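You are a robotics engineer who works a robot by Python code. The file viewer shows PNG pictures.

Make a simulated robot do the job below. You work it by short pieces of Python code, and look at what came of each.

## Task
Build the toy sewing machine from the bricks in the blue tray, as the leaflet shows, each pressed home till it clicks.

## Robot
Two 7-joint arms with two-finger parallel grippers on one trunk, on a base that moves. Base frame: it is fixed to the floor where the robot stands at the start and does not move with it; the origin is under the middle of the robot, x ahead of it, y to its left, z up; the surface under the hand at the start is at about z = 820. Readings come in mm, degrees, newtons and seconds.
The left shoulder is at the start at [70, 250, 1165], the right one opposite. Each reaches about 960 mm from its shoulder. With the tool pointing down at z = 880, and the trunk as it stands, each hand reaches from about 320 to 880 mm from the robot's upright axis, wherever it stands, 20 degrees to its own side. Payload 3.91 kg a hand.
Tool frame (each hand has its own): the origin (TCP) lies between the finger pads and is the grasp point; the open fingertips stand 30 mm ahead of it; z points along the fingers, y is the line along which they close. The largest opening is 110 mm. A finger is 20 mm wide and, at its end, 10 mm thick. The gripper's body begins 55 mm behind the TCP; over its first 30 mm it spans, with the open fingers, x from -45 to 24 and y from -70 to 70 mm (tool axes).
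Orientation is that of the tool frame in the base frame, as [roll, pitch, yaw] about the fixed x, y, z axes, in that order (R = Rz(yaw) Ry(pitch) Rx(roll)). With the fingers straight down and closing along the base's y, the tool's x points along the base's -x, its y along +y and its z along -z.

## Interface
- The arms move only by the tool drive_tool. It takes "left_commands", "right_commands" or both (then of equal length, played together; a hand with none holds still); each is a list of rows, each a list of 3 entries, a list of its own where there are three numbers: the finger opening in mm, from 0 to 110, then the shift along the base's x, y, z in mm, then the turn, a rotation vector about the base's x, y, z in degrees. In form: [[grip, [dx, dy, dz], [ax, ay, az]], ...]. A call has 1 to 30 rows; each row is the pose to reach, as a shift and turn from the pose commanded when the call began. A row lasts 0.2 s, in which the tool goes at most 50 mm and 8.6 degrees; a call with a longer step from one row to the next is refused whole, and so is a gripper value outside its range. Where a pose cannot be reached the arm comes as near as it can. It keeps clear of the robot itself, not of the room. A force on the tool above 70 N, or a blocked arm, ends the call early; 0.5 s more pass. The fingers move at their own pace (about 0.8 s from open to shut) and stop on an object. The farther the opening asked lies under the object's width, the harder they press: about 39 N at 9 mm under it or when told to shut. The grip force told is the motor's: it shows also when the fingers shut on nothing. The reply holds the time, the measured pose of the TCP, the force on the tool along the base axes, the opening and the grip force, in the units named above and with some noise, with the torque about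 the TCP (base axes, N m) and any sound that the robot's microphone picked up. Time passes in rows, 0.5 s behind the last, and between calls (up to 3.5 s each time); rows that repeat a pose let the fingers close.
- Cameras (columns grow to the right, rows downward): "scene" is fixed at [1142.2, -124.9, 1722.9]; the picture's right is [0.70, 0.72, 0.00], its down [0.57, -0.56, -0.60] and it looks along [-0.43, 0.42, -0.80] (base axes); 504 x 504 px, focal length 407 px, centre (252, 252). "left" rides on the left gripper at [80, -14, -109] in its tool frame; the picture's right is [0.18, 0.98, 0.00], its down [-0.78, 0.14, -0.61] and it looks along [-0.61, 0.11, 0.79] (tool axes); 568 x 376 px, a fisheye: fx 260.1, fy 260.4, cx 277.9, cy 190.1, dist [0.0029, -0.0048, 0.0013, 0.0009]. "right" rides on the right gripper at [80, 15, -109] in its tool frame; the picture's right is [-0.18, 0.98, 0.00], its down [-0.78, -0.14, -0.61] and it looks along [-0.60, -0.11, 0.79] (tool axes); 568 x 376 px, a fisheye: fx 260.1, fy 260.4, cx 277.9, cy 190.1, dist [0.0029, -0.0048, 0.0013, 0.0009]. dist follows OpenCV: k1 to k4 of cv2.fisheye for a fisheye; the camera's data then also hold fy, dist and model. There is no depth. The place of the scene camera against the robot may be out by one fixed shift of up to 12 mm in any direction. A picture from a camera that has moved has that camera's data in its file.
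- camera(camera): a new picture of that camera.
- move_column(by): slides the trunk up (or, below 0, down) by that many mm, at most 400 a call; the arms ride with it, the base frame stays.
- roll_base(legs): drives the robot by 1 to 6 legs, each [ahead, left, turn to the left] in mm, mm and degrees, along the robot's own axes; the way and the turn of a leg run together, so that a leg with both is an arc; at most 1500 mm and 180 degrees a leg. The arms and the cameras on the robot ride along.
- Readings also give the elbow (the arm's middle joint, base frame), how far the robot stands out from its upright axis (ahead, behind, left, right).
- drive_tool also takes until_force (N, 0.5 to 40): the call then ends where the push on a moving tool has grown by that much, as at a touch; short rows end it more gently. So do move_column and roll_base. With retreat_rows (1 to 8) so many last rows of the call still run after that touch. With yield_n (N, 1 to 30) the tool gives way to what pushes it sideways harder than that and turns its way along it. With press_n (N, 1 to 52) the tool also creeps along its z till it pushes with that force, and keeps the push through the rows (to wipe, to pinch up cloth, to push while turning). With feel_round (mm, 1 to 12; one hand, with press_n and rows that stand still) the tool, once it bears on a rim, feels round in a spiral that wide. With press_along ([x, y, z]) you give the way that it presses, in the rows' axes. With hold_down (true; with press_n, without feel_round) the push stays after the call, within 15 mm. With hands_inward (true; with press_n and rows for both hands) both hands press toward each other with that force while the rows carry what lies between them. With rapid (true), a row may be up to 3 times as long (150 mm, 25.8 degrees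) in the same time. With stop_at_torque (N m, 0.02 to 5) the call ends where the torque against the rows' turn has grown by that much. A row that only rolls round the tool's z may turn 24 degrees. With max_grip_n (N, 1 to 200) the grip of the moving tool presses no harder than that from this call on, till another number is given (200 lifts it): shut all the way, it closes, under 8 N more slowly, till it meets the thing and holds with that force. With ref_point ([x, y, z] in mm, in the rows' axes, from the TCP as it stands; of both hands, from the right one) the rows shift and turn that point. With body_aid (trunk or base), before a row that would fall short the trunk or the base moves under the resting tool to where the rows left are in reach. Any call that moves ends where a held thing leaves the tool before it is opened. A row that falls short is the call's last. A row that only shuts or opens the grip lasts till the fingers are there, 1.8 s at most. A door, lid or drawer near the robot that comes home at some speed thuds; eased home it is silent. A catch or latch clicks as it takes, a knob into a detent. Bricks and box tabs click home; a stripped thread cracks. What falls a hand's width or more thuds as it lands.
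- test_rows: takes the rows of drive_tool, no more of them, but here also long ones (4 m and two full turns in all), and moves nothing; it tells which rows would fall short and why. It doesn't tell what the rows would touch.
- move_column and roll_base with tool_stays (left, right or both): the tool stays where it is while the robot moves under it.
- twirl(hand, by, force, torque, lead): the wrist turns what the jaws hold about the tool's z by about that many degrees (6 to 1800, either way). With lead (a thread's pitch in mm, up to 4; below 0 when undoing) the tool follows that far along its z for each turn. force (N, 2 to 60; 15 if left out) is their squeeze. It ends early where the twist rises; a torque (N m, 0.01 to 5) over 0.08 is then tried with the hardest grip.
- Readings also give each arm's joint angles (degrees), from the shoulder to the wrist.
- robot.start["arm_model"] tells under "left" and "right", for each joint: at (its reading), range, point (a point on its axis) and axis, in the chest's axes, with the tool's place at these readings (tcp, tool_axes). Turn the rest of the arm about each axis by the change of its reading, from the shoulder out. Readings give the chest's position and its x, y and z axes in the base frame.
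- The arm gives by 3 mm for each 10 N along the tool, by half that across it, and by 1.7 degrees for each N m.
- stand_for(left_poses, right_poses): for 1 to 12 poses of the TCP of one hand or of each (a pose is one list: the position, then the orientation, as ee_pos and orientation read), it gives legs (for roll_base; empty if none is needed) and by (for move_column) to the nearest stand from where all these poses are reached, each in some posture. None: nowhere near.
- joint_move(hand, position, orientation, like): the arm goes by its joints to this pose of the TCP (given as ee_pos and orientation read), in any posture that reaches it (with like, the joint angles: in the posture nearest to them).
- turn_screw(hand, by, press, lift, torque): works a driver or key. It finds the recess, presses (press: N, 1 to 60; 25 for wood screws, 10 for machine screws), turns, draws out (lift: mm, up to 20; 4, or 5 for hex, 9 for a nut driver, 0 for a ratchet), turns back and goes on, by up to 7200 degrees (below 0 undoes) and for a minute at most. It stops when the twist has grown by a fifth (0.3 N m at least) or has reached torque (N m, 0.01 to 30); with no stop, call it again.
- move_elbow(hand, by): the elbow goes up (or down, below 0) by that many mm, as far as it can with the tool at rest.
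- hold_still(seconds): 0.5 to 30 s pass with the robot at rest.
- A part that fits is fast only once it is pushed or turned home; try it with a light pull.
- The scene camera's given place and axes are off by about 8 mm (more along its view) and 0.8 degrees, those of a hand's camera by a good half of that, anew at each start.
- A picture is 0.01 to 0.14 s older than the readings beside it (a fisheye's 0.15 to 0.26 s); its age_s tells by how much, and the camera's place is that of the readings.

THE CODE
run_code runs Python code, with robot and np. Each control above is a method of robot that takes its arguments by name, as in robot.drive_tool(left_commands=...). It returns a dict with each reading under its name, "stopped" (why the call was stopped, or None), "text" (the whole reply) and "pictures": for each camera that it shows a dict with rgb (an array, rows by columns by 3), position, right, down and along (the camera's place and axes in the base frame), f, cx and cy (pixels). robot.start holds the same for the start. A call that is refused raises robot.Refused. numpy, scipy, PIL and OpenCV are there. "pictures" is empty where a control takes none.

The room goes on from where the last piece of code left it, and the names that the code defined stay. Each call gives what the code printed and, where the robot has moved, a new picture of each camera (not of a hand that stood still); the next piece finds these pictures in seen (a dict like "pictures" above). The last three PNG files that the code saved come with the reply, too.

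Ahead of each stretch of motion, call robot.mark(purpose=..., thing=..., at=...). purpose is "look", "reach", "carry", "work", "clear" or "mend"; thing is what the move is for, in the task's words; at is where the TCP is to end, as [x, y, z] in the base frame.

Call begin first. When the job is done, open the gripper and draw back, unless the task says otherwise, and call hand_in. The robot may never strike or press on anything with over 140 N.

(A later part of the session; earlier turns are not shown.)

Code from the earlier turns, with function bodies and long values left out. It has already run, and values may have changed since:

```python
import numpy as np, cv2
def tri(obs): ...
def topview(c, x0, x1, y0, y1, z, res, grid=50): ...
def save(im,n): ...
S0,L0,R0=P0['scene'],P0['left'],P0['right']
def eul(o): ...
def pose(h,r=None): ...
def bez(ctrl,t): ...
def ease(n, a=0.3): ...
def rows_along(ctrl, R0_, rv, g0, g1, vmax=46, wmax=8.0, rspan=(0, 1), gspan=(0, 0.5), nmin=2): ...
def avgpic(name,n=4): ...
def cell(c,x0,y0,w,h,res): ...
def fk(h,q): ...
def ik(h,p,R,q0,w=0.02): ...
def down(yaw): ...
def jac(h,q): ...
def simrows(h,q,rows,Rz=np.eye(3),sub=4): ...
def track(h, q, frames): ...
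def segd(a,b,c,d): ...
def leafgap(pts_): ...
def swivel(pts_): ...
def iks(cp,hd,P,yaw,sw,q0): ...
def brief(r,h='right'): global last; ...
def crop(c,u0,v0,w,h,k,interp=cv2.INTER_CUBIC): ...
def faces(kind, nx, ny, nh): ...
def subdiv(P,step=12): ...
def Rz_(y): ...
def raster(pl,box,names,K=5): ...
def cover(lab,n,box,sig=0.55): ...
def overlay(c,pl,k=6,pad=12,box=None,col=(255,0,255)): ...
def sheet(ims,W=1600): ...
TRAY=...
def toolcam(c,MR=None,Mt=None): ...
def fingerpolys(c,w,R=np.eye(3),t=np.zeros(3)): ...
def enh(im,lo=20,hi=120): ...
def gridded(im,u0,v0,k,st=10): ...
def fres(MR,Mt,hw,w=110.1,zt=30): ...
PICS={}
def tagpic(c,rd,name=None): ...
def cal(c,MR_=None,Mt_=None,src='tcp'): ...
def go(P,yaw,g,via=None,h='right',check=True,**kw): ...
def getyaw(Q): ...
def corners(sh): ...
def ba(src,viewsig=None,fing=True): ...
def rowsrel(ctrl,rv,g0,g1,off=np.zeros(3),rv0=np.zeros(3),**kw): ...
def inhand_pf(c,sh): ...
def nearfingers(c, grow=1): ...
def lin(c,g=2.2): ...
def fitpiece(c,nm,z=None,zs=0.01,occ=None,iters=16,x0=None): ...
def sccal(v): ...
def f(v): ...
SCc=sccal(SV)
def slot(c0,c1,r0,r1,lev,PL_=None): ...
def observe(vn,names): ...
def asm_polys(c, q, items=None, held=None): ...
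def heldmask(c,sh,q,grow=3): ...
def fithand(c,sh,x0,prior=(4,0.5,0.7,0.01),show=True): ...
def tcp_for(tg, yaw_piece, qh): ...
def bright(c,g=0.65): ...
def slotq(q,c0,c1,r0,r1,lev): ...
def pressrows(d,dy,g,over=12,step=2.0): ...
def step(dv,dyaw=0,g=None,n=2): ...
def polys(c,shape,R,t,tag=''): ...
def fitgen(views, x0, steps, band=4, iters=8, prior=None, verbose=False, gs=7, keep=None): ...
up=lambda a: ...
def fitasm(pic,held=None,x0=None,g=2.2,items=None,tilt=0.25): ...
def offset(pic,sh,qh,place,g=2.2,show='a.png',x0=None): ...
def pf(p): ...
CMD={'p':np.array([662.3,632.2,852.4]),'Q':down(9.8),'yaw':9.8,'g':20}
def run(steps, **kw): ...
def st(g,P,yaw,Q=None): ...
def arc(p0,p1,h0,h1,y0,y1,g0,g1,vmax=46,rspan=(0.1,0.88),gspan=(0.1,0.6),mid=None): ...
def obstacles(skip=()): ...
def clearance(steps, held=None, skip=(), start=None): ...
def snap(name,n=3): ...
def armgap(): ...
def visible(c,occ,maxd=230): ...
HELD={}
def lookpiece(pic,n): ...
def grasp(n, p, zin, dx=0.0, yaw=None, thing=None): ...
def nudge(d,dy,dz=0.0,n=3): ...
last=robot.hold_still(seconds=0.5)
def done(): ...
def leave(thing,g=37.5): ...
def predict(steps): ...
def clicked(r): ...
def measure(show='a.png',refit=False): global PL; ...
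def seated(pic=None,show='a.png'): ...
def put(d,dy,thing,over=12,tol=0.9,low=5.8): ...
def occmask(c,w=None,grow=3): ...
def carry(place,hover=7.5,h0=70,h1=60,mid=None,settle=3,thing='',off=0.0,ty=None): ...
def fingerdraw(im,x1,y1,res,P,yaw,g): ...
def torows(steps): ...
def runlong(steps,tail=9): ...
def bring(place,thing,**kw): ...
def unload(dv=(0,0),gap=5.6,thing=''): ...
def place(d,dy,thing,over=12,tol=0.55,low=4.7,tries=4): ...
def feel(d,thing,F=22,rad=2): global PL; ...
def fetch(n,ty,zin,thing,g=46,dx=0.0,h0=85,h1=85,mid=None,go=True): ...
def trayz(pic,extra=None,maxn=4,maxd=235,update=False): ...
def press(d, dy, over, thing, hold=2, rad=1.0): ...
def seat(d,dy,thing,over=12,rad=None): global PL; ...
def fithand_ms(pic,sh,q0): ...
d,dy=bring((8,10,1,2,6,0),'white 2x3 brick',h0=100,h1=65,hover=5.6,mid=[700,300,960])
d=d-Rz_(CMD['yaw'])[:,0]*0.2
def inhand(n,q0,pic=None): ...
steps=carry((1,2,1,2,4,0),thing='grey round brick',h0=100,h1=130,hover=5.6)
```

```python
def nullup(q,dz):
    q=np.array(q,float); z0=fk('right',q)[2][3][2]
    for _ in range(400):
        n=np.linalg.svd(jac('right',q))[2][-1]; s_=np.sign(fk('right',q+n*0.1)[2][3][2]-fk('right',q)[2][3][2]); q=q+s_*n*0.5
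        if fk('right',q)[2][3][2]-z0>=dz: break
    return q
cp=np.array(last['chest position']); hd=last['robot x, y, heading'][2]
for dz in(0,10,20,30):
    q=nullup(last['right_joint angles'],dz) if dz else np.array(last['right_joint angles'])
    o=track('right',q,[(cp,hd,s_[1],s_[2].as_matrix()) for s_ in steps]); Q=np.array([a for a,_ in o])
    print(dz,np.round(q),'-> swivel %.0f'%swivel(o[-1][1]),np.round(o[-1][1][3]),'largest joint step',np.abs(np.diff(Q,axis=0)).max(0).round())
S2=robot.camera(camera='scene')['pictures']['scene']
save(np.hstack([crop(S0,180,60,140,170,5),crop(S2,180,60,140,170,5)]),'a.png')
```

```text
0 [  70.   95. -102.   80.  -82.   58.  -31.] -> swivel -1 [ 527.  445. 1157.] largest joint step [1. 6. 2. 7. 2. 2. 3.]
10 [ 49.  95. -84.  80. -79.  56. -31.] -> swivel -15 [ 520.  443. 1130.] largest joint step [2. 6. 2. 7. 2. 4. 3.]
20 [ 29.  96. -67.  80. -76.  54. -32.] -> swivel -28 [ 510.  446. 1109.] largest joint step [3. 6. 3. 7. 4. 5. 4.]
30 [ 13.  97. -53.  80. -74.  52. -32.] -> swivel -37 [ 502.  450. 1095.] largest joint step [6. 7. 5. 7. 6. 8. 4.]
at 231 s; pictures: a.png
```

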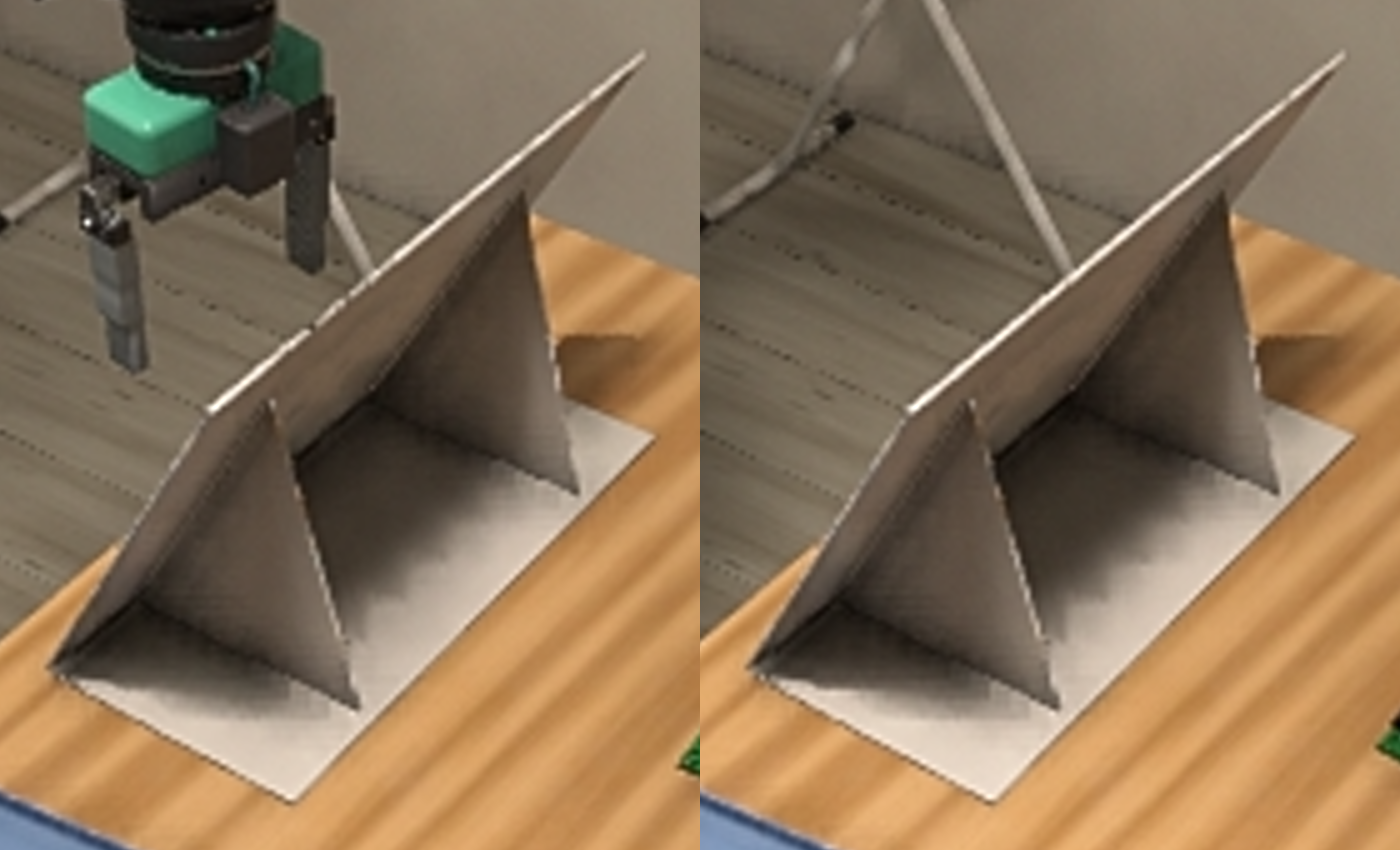

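```python
o=track('right',last['right_joint angles'],[(cp,hd,s_[1],s_[2].as_matrix()) for s_ in steps[:-9]]); q=nullup(o[-1][0],32); print(np.round(o[-1][1][3]),np.round(q))
for n,ty in(('gold2',-140),('long',-63),('tslope',-162)):
    G=np.r_[TRAY[n][1:3],860]; ss=arc(steps[-10][1],G,90,90,-80,ty,40,40,mid=[700,330,950]); ss+=arc(G,steps[-1][1],90,120,ty,-80,40,40,mid=[700,330,950])
    o2=track('right',q,[(cp,hd,s_[1],s_[2].as_matrix()) for s_ in ss]); Q=np.array([a for a,_ in o2]); k=int(np.argmin([np.linalg.norm(s_[1]-G) for s_ in ss]))
    print(n,'at pick',np.round(Q[k]),np.round(o2[k][1][3]),'back: swivel %.0f'%swivel(o2[-1][1]),np.round(o2[-1][1][3]))
r=run(steps[:-9]); armgap()
if r['stopped'] is None:
    brief(robot.move_elbow(hand='right',by=30)); armgap()
    run(steps[-9:]); d,dy=measure(refit=True)
```

```text
[ 531.  441. 1166.] [  85.   18. -107.   40.  -79.   74.  -31.]
gold2 at pick [ 100.  141. -118.  102. -103.   70.  -29.] [ 176. -154. 1179.] back: swivel 18 [ 528.  454. 1192.]
long at pick [  93.  113. -129.  130. -116.   64.  -48.] [ 362. -119. 1218.] back: swivel 18 [ 528.  454. 1191.]
tslope at pick [  88.   86. -130.   48.  -59.   60.  -18.] [ 507.   -4. 1225.] back: swivel 18 [ 528.  454. 1190.]
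t 237.1 stopped: None ee_pos [684.0, 773.2, 909.0] | orientation [179.7, -0.3, 98.6] | contact_force [-0.9, 1.1, 1.0] | wrist_torque [-0.03, 0.02, 0.02] | width 30.0 | gripper_force 38.2 | joint angles [79.0, 20.3, -89.5, 43.3, -94.8, 79.7, -28.9] | elbow [537.7, 435.1, 1161.3]
   elbow swivel -1, arm axis to leaflet top 93
t 238.2 stopped: None ee_pos [683.7, 773.5, 908.9] | orientation [179.7, -0.3, 98.6] | contact_force [0.1, 0.1, 0.8] | wrist_torque [0.01, -0.01, 0.03] | width 30.0 | gripper_force 37.9 | joint angles [84.0, 19.4, -104.7, 42.9, -81.5, 74.0, -29.3] | elbow [536.3, 442.9, 1197.7]
   elbow swivel 14, arm axis to leaflet top 123
t 240.0 stopped: None ee_pos [685.0, 771.2, 893.0] | orientation [179.7, -0.2, 98.6] | contact_force [0.4, 0.2, -0.8] | wrist_torque [0.0, 0.02, 0.02] | width 30.0 | gripper_force 37.9 | joint angles [82.6, 19.1, -104.8, 42.0, -81.8, 72.9, -29.7] | elbow [533.6, 445.6, 1188.6]
in hand [ -0.15   0.     0.55 -35.3 ] refit [ -0.09  -0.     0.23 -35.3 ]
plate [677.99 707.78 -81.21 827.93  -0.06   0.28] e 0.61 | to go [ 0.26  0.44 -5.07] (fwd -0.40 left 0.32) turn -0.36
at 240 s; pictures: scene, right, a.png
```

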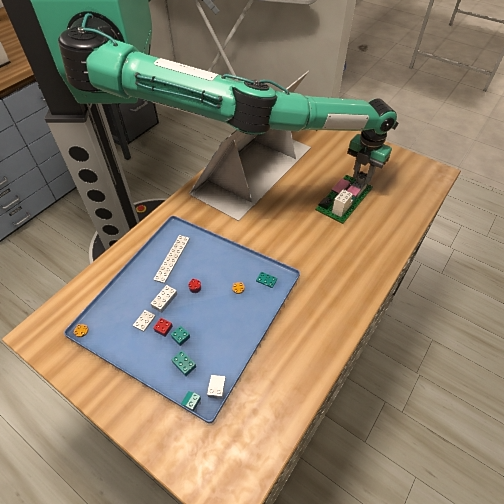

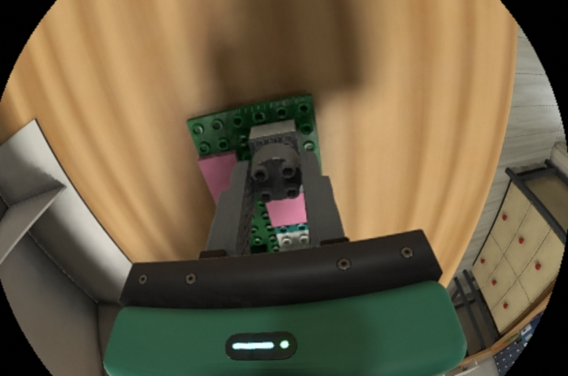

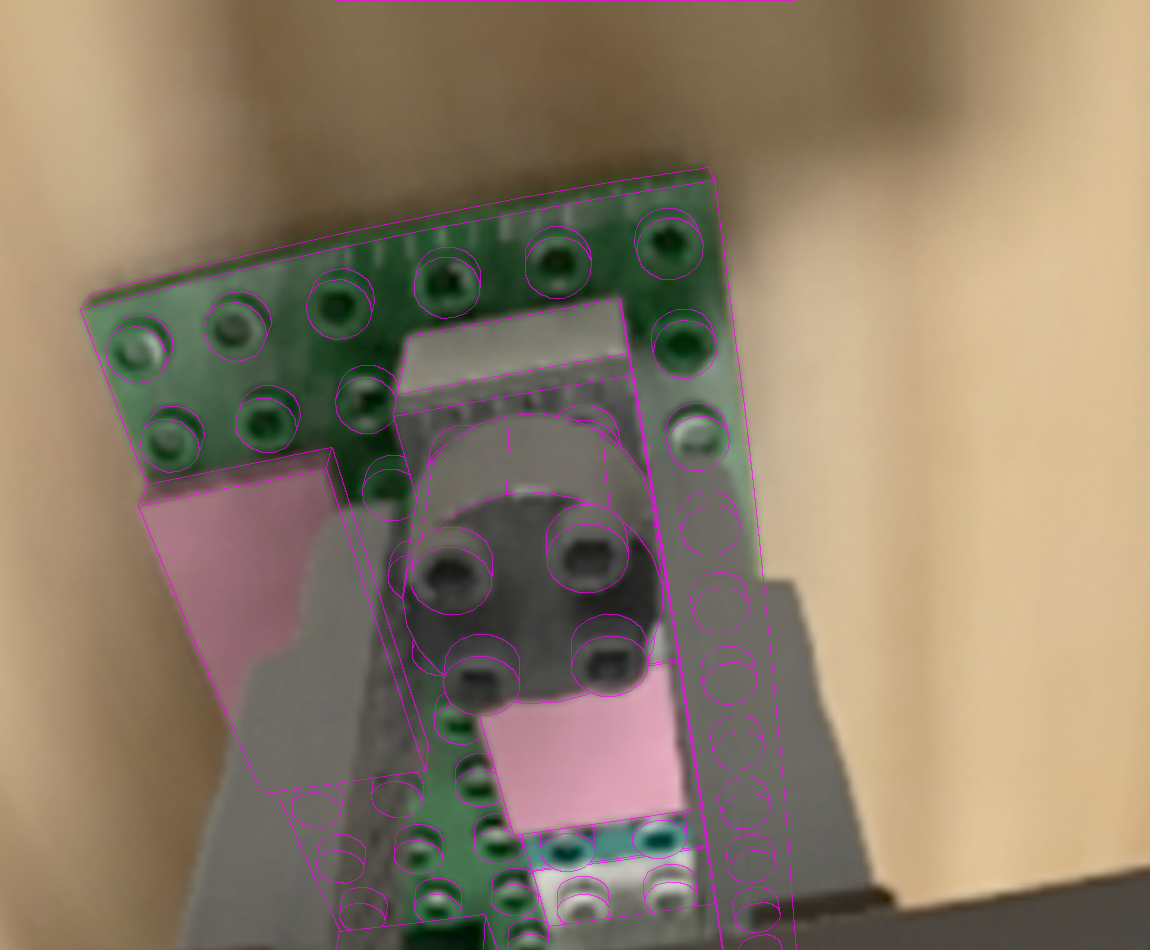

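```python
ok=seat(d,0,'grey round brick',over=11)
```

```text
t 242.3 stopped: None ee_pos [685.0, 772.5, 887.4] | orientation [179.6, -0.1, 98.8] | contact_force [-3.0, -2.6, 20.8] | wrist_torque [-0.23, 0.04, 0.05] | width 30.0 | gripper_force 37.9 | joint angles [81.7, 17.9, -104.6, 39.4, -81.8, 72.8, -31.1] | elbow [534.1, 448.0, 1184.2]
   >> heard: click
plate [677.7  707.62 -81.35 829.01  -0.05   0.25] e 0.61 | to go [0.05 0.33 1.05] (fwd -0.32 left 0.10) turn -0.70
CLICK
at 242 s; pictures: scene, right, a.png
```

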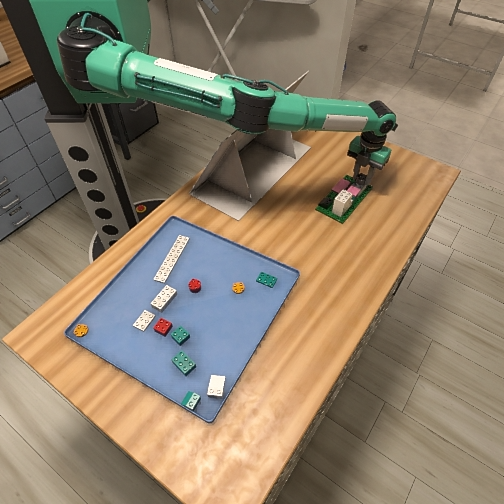

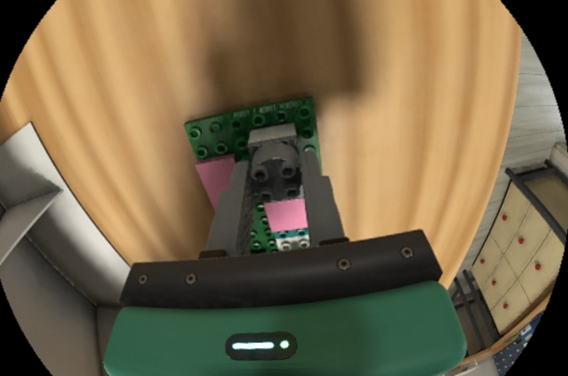

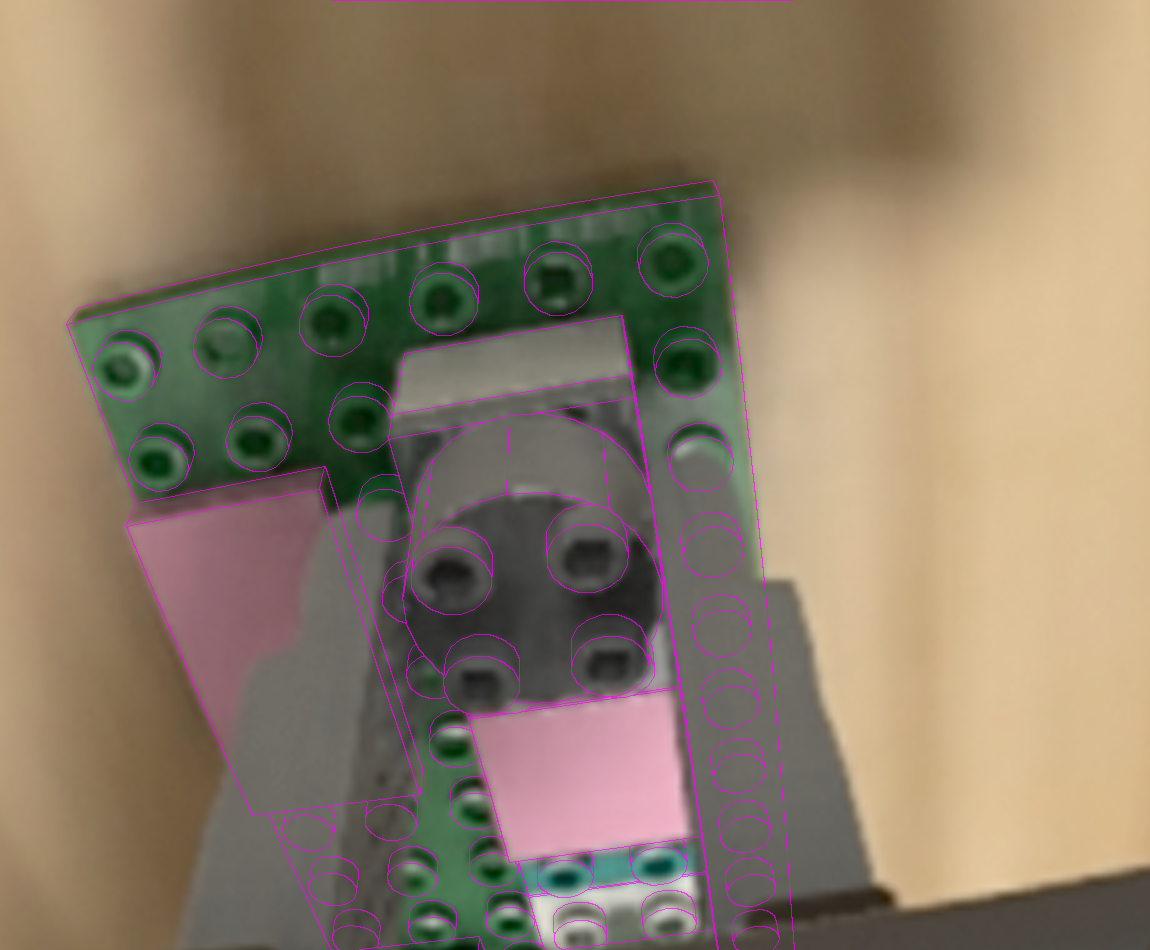

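```python
ZT=825.2
leave('grey round brick')
steps=fetch('t2b',TRAY['t2b'][3],36.5,'',g=46,h0=130,h1=100,go=False); predict(steps)
_=fetch('t2b',TRAY['t2b'][3],36.5,'teal 2x2 brick',g=46,h0=130,h1=100)
```

```text
t 243.5 stopped: None ee_pos [685.1, 773.1, 886.4] | orientation [179.7, 0.0, 98.8] | contact_force [-0.1, -0.4, 0.5] | wrist_torque [0.04, -0.01, -0.01] | width 37.0 | gripper_force 0.1 | joint angles [82.0, 18.3, -104.7, 40.5, -82.0, 72.8, -30.3] | elbow [532.3, 449.3, 1182.8]
built: ['black', 'pink4', 'w4a', 't2a', 'w4c', 'gplate', 'pink2', 'w3a', 'w3b', 'ground']
26 gaps [2, 2, 2, 17, 34, 40, 41, 47, 53, 80, 99, 99, 99, 95, 89, 82, 76, 76, 52, 38, 25, 20, 20, 20, 20, 20]
   predicted: least gap 109, end joints [  93.  106. -121.   89.  -91.   62. -152.] swivel 21 elbow [ 408.  -92. 1226.]
26 gaps [2, 2, 2, 17, 34, 40, 41, 47, 53, 80, 99, 99, 99, 95, 89, 82, 76, 76, 52, 38, 25, 20, 20, 20, 20, 20]
t 250.3 stopped: None ee_pos [700.0, 52.6, 860.8] | orientation [179.8, -0.2, -177.6] | contact_force [0.1, 0.0, -0.2] | wrist_torque [0.03, 0.04, -0.02] | width 30.5 | gripper_force 38.7 | joint angles [94.2, 106.7, -121.8, 89.4, -90.7, 62.3, -152.9] | elbow [404.8, -91.7, 1219.9]
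   elbow swivel 20, arm axis to leaflet top 369
    red [655.01  38.11  18.25 817.14] shift [ 4.25 -0.21  0.23] sd 0.14 e 0.74 dropped
floor 825.20 in hand [ -1.08  -0.31  -0.4  -36.5 ] e 0.42 height free [ -1.92  -0.2   -0.44 -35.06]
at 250 s; pictures: scene, right, a.png
```

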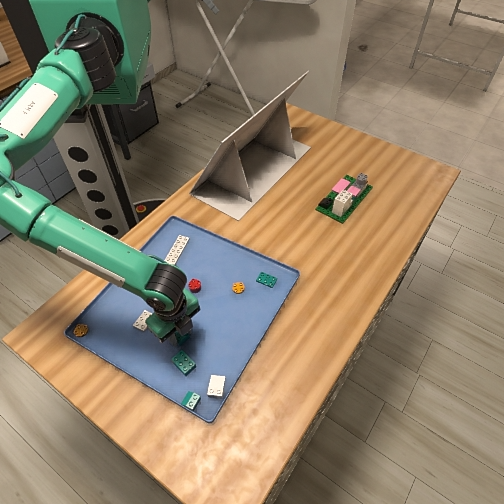

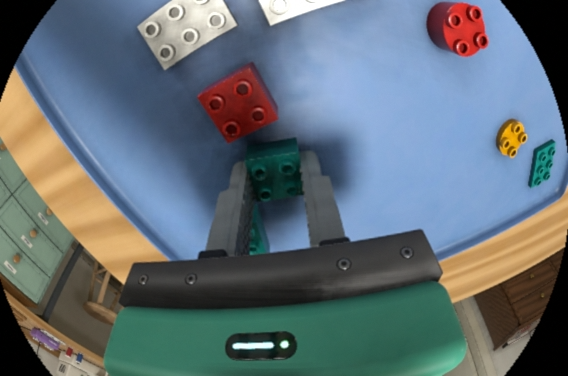

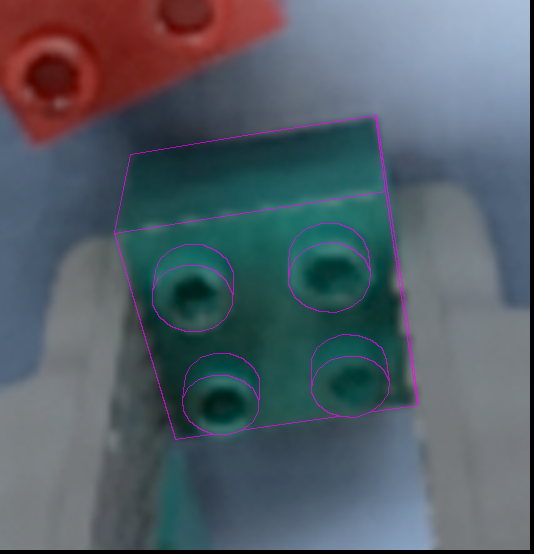

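```python
pic=PICS['G_t2b']; c=cal(pic); zs=[]
for n in('rround','wplate'):
    p,e,_=fitpiece(c,n,z=825.5,zs=3); print(n,p,TRAY[n][1:],e); zs.append(p[3])
z=np.mean(zs)-CMD['p'][2]; z=0.75*z+0.25*-35.06
HELD['q']=fithand(pic,HELD['sh'],[-1.5,0,0,z],(4,.2,.4,.01))[0]; print(HELD['q'])
d,dy=bring((1,2,1,2,7,90),'teal 2x2 brick',h0=100,h1=110,hover=5.8)
```

```text
rround [613.75 169.81  21.69 826.09] (np.float64(615.5171175542339), np.float64(167.07699094538592), np.float64(22.575991925423065)) 0.8010863972503839
wplate [601.47  19.6  107.87 825.89] (np.float64(601.512160282122), np.float64(18.544327780704794), np.float64(107.96451959149918)) 0.9094253681895207
[ -1.57  -0.2   -0.19 -35.55]
34 gaps [14, 14, 15, 19, 31, 51, 67, 73, 76, 83, 90, 95, 99, 99, 99, 73, 57, 56, 53, 52, 55, 44, 32, 23, 18, 12, 8, 5, 3, 2, 1, 1, 1, 1]
   predicted: least gap 119, end joints [  84.   17. -105.   39.  -80.   75. -121.] swivel 14 elbow [ 530.  451. 1196.]
t 256.3 stopped: None ee_pos [685.4, 772.4, 929.1] | orientation [179.8, 0.0, -171.2] | contact_force [0.1, -0.5, 0.1] | wrist_torque [-0.01, 0.01, -0.01] | width 30.5 | gripper_force 39.3 | joint angles [85.0, 20.2, -103.1, 43.9, -82.5, 76.0, -119.1] | elbow [538.3, 436.1, 1205.4]
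t 258.2 stopped: None ee_pos [685.5, 774.3, 913.2] | orientation [179.8, 0.0, -171.2] | contact_force [-0.2, 0.8, -0.3] | wrist_torque [0.02, -0.03, 0.02] | width 30.5 | gripper_force 39.4 | joint angles [83.6, 19.3, -103.2, 42.3, -82.7, 75.0, -119.7] | elbow [537.3, 444.3, 1196.2]
   elbow swivel 12, arm axis to leaflet top 121
in hand [ -1.57  -0.2   -0.19 -35.55] refit [ -1.46  -0.02   0.27 -35.55]
plate [677.93 707.17 -81.1  828.21  -0.07   0.12] e 0.53 | to go [ 0.03 -0.63 -5.18] (fwd -0.07 left -0.63) turn 0.29
at 258 s; pictures: scene, right, a.png
```

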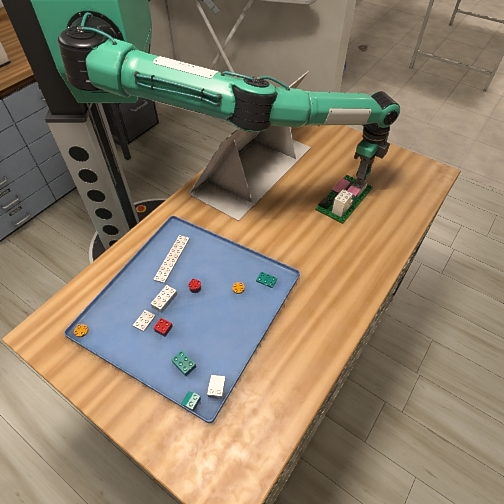

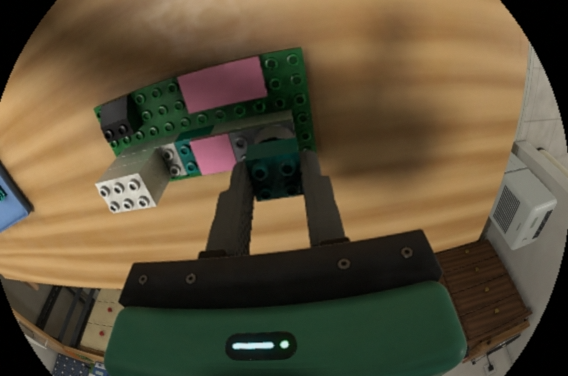

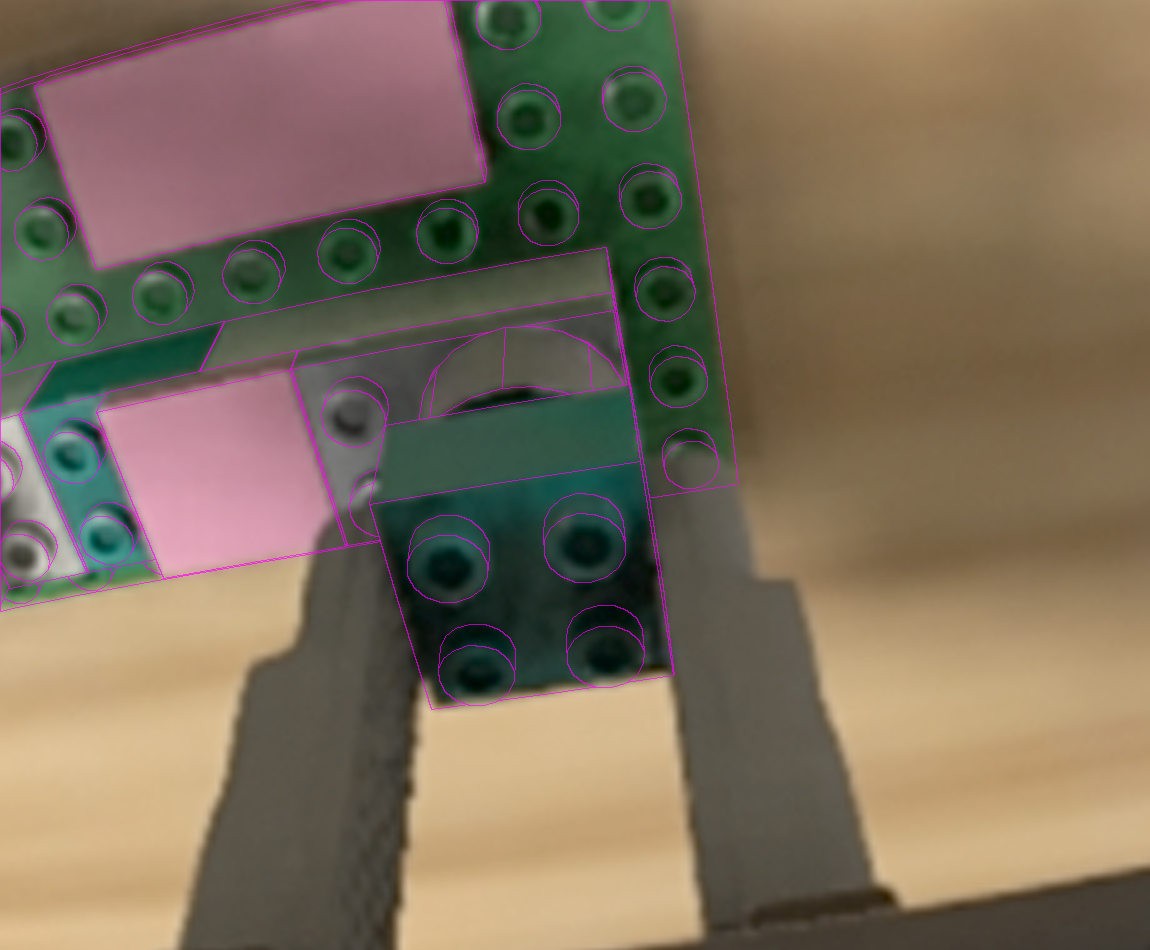

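```python
ok=seat(d,0,'teal 2x2 brick',over=11)
```

```text
t 261.3 stopped: None ee_pos [685.9, 773.2, 906.4] | orientation [179.9, 0.1, -171.3] | contact_force [2.6, -2.3, 19.9] | wrist_torque [-0.09, 0.05, 0.02] | width 30.5 | gripper_force 38.7 | joint angles [82.8, 18.6, -103.0, 40.6, -82.8, 74.6, -120.5] | elbow [535.0, 446.4, 1193.7]
   >> heard: click
plate [677.94 707.23 -81.07 829.2   -0.13   0.01] e 0.52 | to go [-0.29  0.04  0.85] (fwd -0.28 left 0.08) turn 0.41
CLICK
at 261 s; pictures: scene, right, a.png
```

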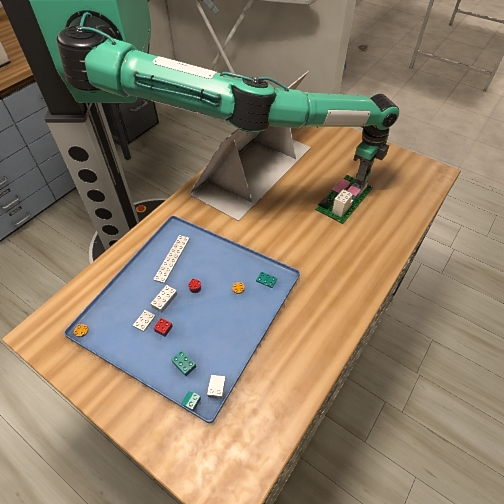

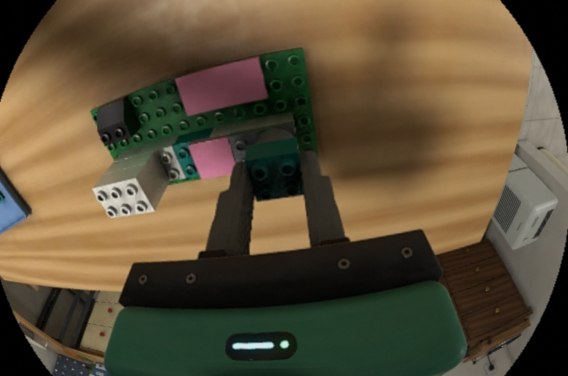

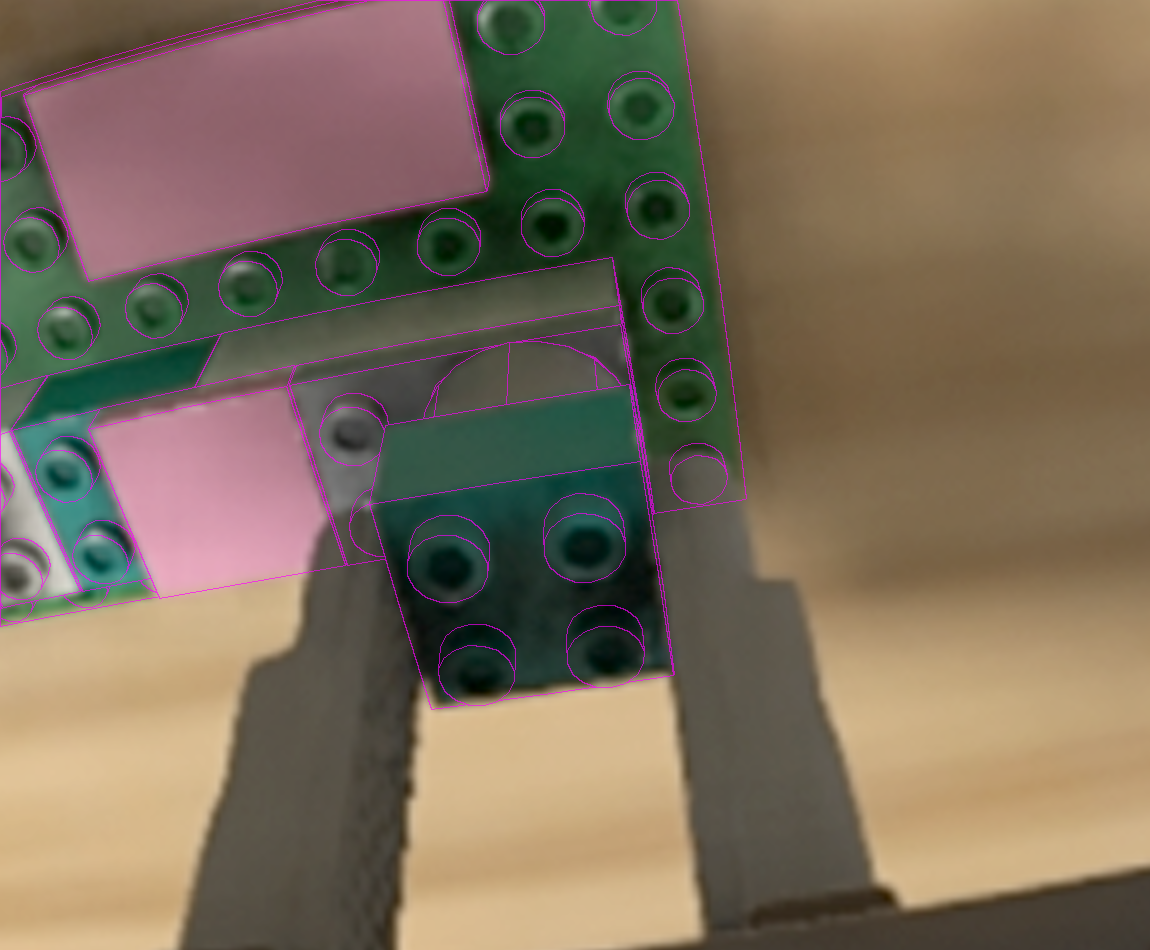

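```python
leave('teal 2x2 brick')
steps=fetch('tplate',19.4,32.3,'teal 2x3 plate',g=44,h0=130,h1=85,go=False)
predict(steps)
print(robot.test_rows(right_commands=torows(steps))['text'])
```

```text
t 262.3 stopped: None ee_pos [684.2, 773.3, 905.9] | orientation [-179.8, 0.0, -171.1] | contact_force [-0.6, 1.0, -1.4] | wrist_torque [0.0, 0.04, 0.0] | width 37.5 | gripper_force 0.0 | joint angles [83.0, 19.1, -103.1, 42.0, -82.9, 74.8, -119.9] | elbow [537.4, 443.6, 1190.6]
built: ['black', 'pink4', 'w4a', 't2a', 'w4c', 'gplate', 'pink2', 'w3a', 'w3b', 'ground', 't2b']
19 gaps [2, 2, 7, 27, 44, 59, 58, 56, 65, 94, 99, 99, 82, 54, 37, 33, 33, 33, 33]
   predicted: least gap 118, end joints [  84.   78. -113.   90.  -92.   62. -140.] swivel 21 elbow [ 542.   49. 1224.]
every row is in reach
at 262 s; pictures: scene, right
```

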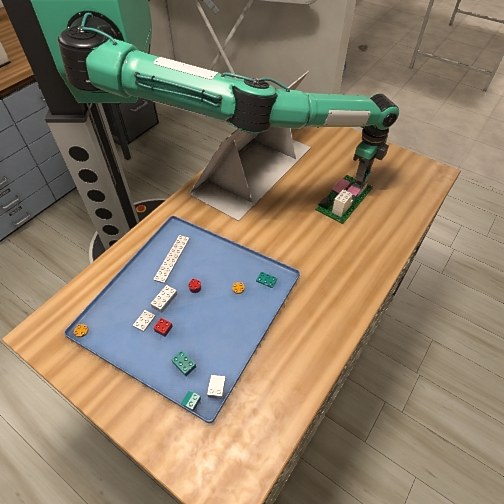

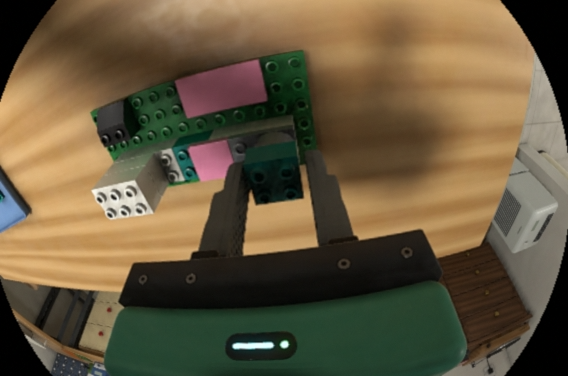

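```python
def scene(n=4):
    c=dict(SCc); c['rgb']=avgpic('scene',n)['rgb']; return c
S3=scene()
def trayview(c,grips,res=2.2,x0=430,x1=900,y0=-170,y1=390,z=828):
    im=topview(c,x0,x1,y0,y1,z,res,grid=50)
    for n,ty,g,dx in grips:
        sh,x,y,ya=TRAY[n]
        for sg in(1,-1):
            P=np.array([[a+dx,sg*(g/2+b)] for a,b in((-10,0),(10,0),(10,10),(-10,10))])@Rz_(ty)[:2,:2].T+[x,y]
            cv2.polylines(im,[np.round(np.c_[(y1-P[:,1])*res,(x1-P[:,0])*res]).astype(np.int32)],True,(255,255,0),1)
    return im
save(trayview(S3,[('tplate',19.4,44,0),('long',-62.8,44,0),('t3',2,46,0),('w4b',-75,46,0),('wslope',-50,46,0),('tslope',18.6,44,0),('gold1',-34,44,0),('rround',-67,46,0),('gold2',-8,42,0)]),'a.png')
```

```text
at 262 s; pictures: a.png
```

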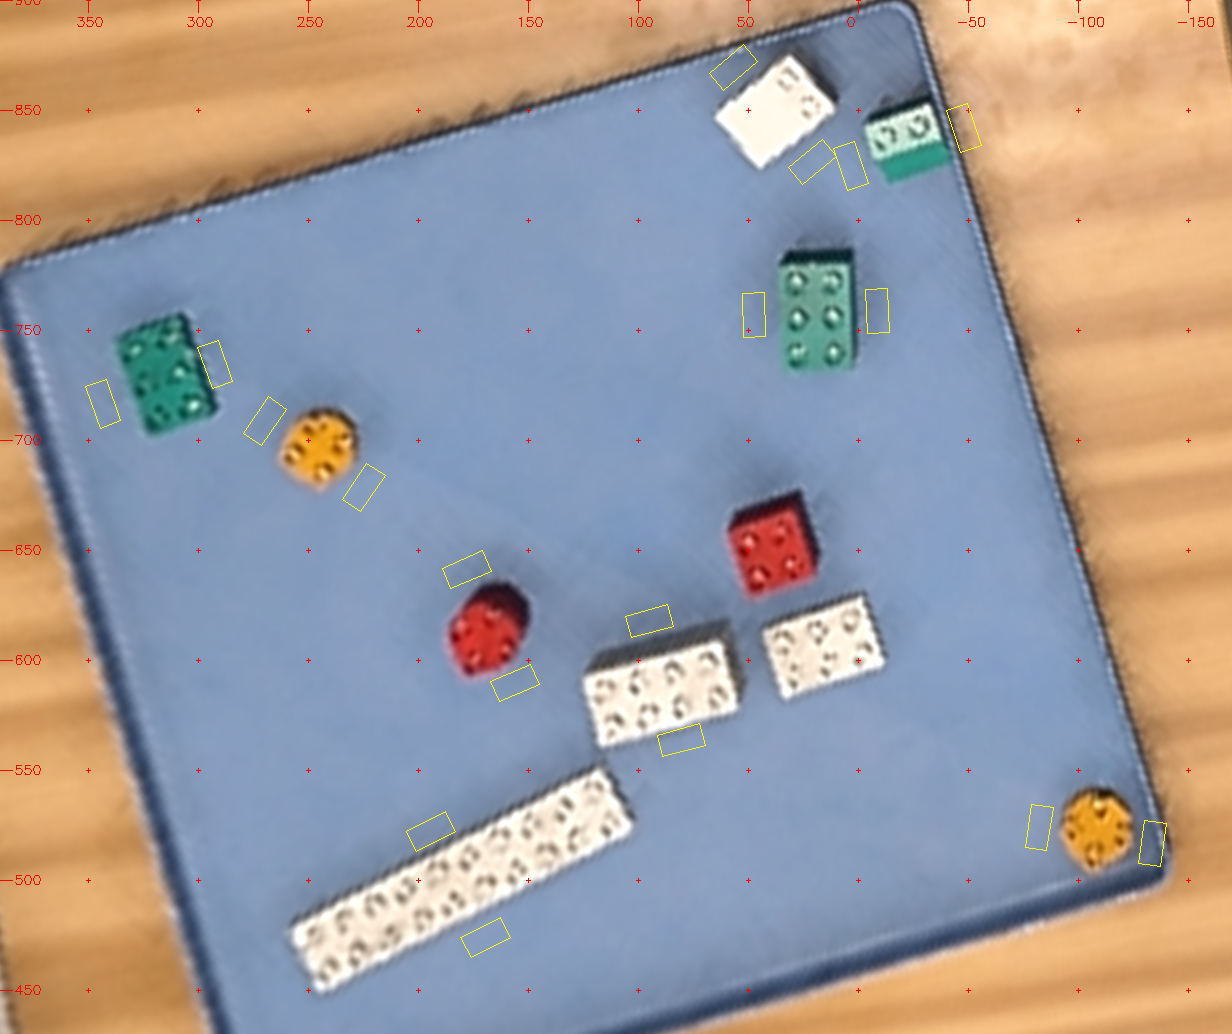

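```python
pic=fetch('tplate',19.4,32.3,'teal 2x3 plate',g=48,h0=130,h1=85)
```

```text
19 gaps [2, 2, 7, 27, 44, 59, 58, 56, 64, 93, 99, 99, 81, 53, 36, 33, 33, 33, 33]
t 267.9 stopped: None ee_pos [725.7, 318.6, 856.5] | orientation [179.9, 0.0, -160.5] | contact_force [0.3, -0.6, -0.8] | wrist_torque [-0.03, 0.01, 0.01] | width 30.8 | gripper_force 38.8 | joint angles [82.7, 78.6, -110.9, 90.4, -91.8, 61.9, -140.5] | elbow [538.8, 45.0, 1221.1]
   elbow swivel 20, arm axis to leaflet top 250
    gold1 [692.24 246.34  56.3  825.91] shift [-1.46 -0.98  0.37] sd 0.12 e 0.57 
floor 825.91 in hand [ -0.69   0.13  -0.06 -31.59] e 0.29 height free [ -0.46   0.09  -0.03 -32.01]
at 268 s; pictures: scene, right, a.png
```

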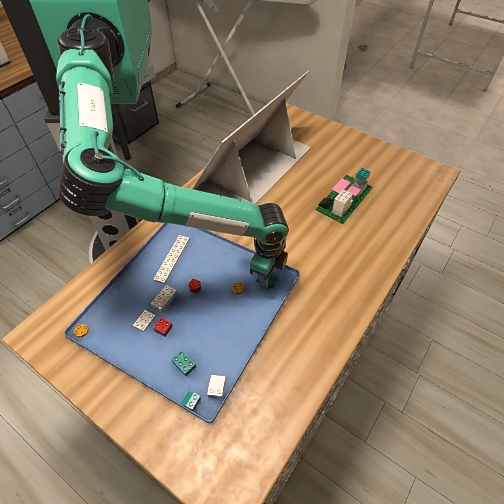

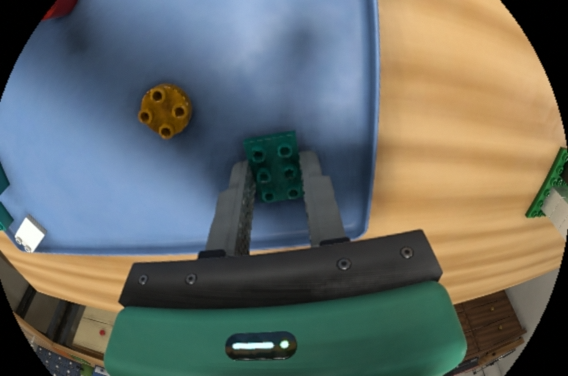

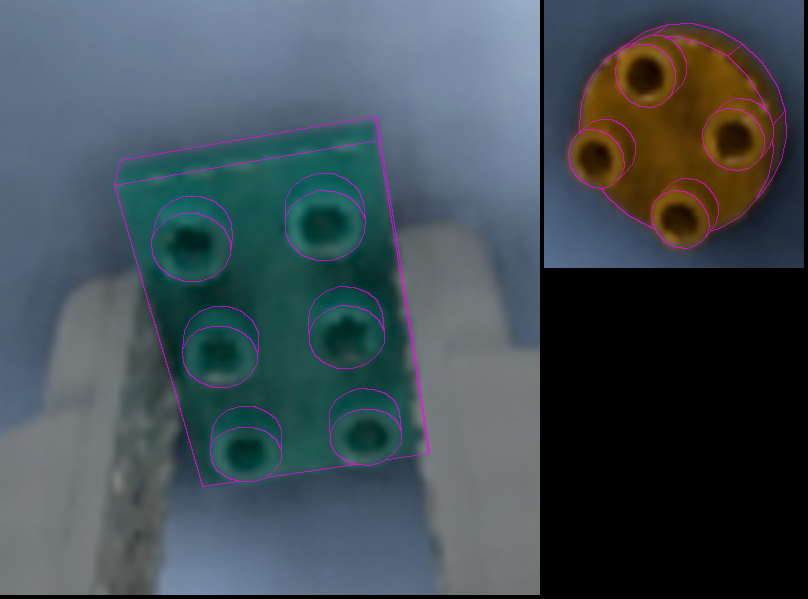

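```python
d,dy=bring((8,10,1,2,9,0),'teal 2x3 plate',h0=100,h1=65,hover=5.6)
```

```text
32 gaps [34, 34, 35, 37, 46, 62, 81, 99, 99, 99, 99, 99, 99, 81, 63, 49, 43, 42, 38, 33, 26, 21, 18, 12, 8, 5, 3, 2, 1, 1, 1, 1]
   predicted: least gap 167, end joints [  86.   38. -104.   66.  -86.   74.  -25.] swivel 12 elbow [ 584.  317. 1214.]
t 273.4 stopped: None ee_pos [703.0, 652.6, 939.3] | orientation [179.9, 0.0, 99.2] | contact_force [0.5, 0.1, 0.5] | wrist_torque [-0.03, 0.0, 0.0] | width 30.8 | gripper_force 39.2 | joint angles [88.8, 39.6, -106.0, 68.6, -84.8, 73.9, -24.4] | elbow [586.9, 312.0, 1231.1]
t 275.3 stopped: None ee_pos [701.5, 652.9, 921.8] | orientation [180.0, 0.0, 99.3] | contact_force [0.4, -0.2, 0.6] | wrist_torque [-0.03, -0.01, 0.03] | width 30.8 | gripper_force 38.8 | joint angles [87.2, 39.1, -106.1, 67.7, -85.3, 72.5, -24.7] | elbow [585.1, 316.2, 1220.6]
   elbow swivel 14, arm axis to leaflet top 173
in hand [ -0.63   0.12  -0.05 -31.69] refit [ -0.31   0.09  -0.15 -31.7 ]
plate [678.73 707.89 -80.93 828.33   0.01  -0.25] e 0.67 | to go [ 0.88  0.98 -4.72] (fwd -0.82 left 1.03) turn -0.17
at 275 s; pictures: scene, right, a.png
```

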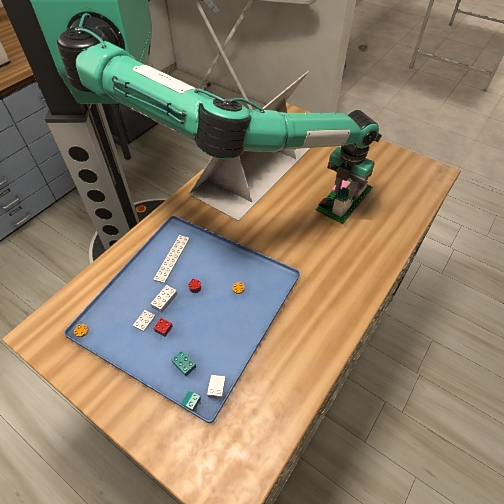

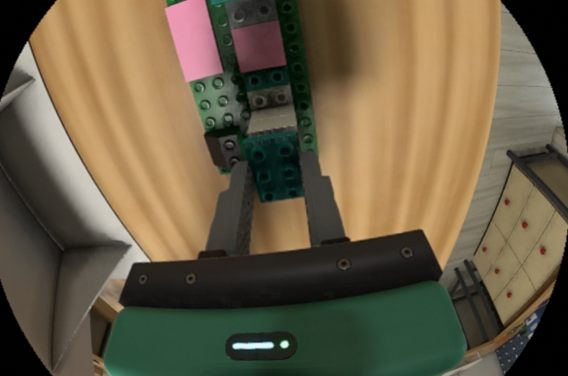

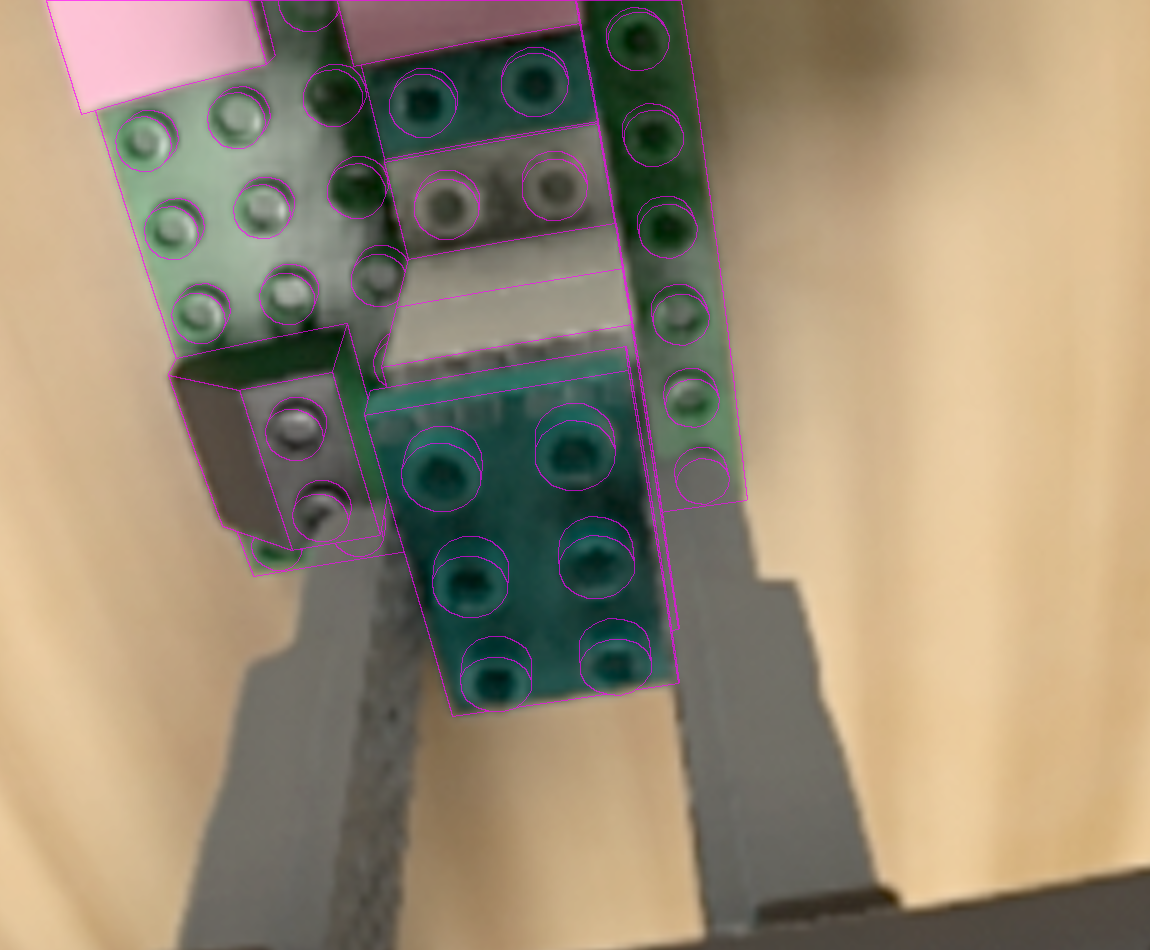

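```python
print(d,dy); ok=seat(d,dy,'teal 2x3 plate',over=11)
```

```text
[ 0.93  0.68 -4.72] -0.1744739226198817
t 278.2 stopped: None ee_pos [703.4, 655.7, 917.5] | orientation [179.6, -0.2, 99.3] | contact_force [1.0, -2.3, 23.2] | wrist_torque [-0.12, 0.03, 0.01] | width 30.8 | gripper_force 39.2 | joint angles [86.4, 38.4, -105.8, 65.9, -85.4, 72.0, -25.6] | elbow [586.7, 321.0, 1216.5]
   >> heard: click
plate [678.07 707.22 -80.64 828.24   0.07  -0.22] e 0.68 | to go [-0.52 -0.3  -0.11] (fwd 0.21 left -0.56) turn 0.11
CLICK
at 278 s; pictures: scene, right, a.png
```

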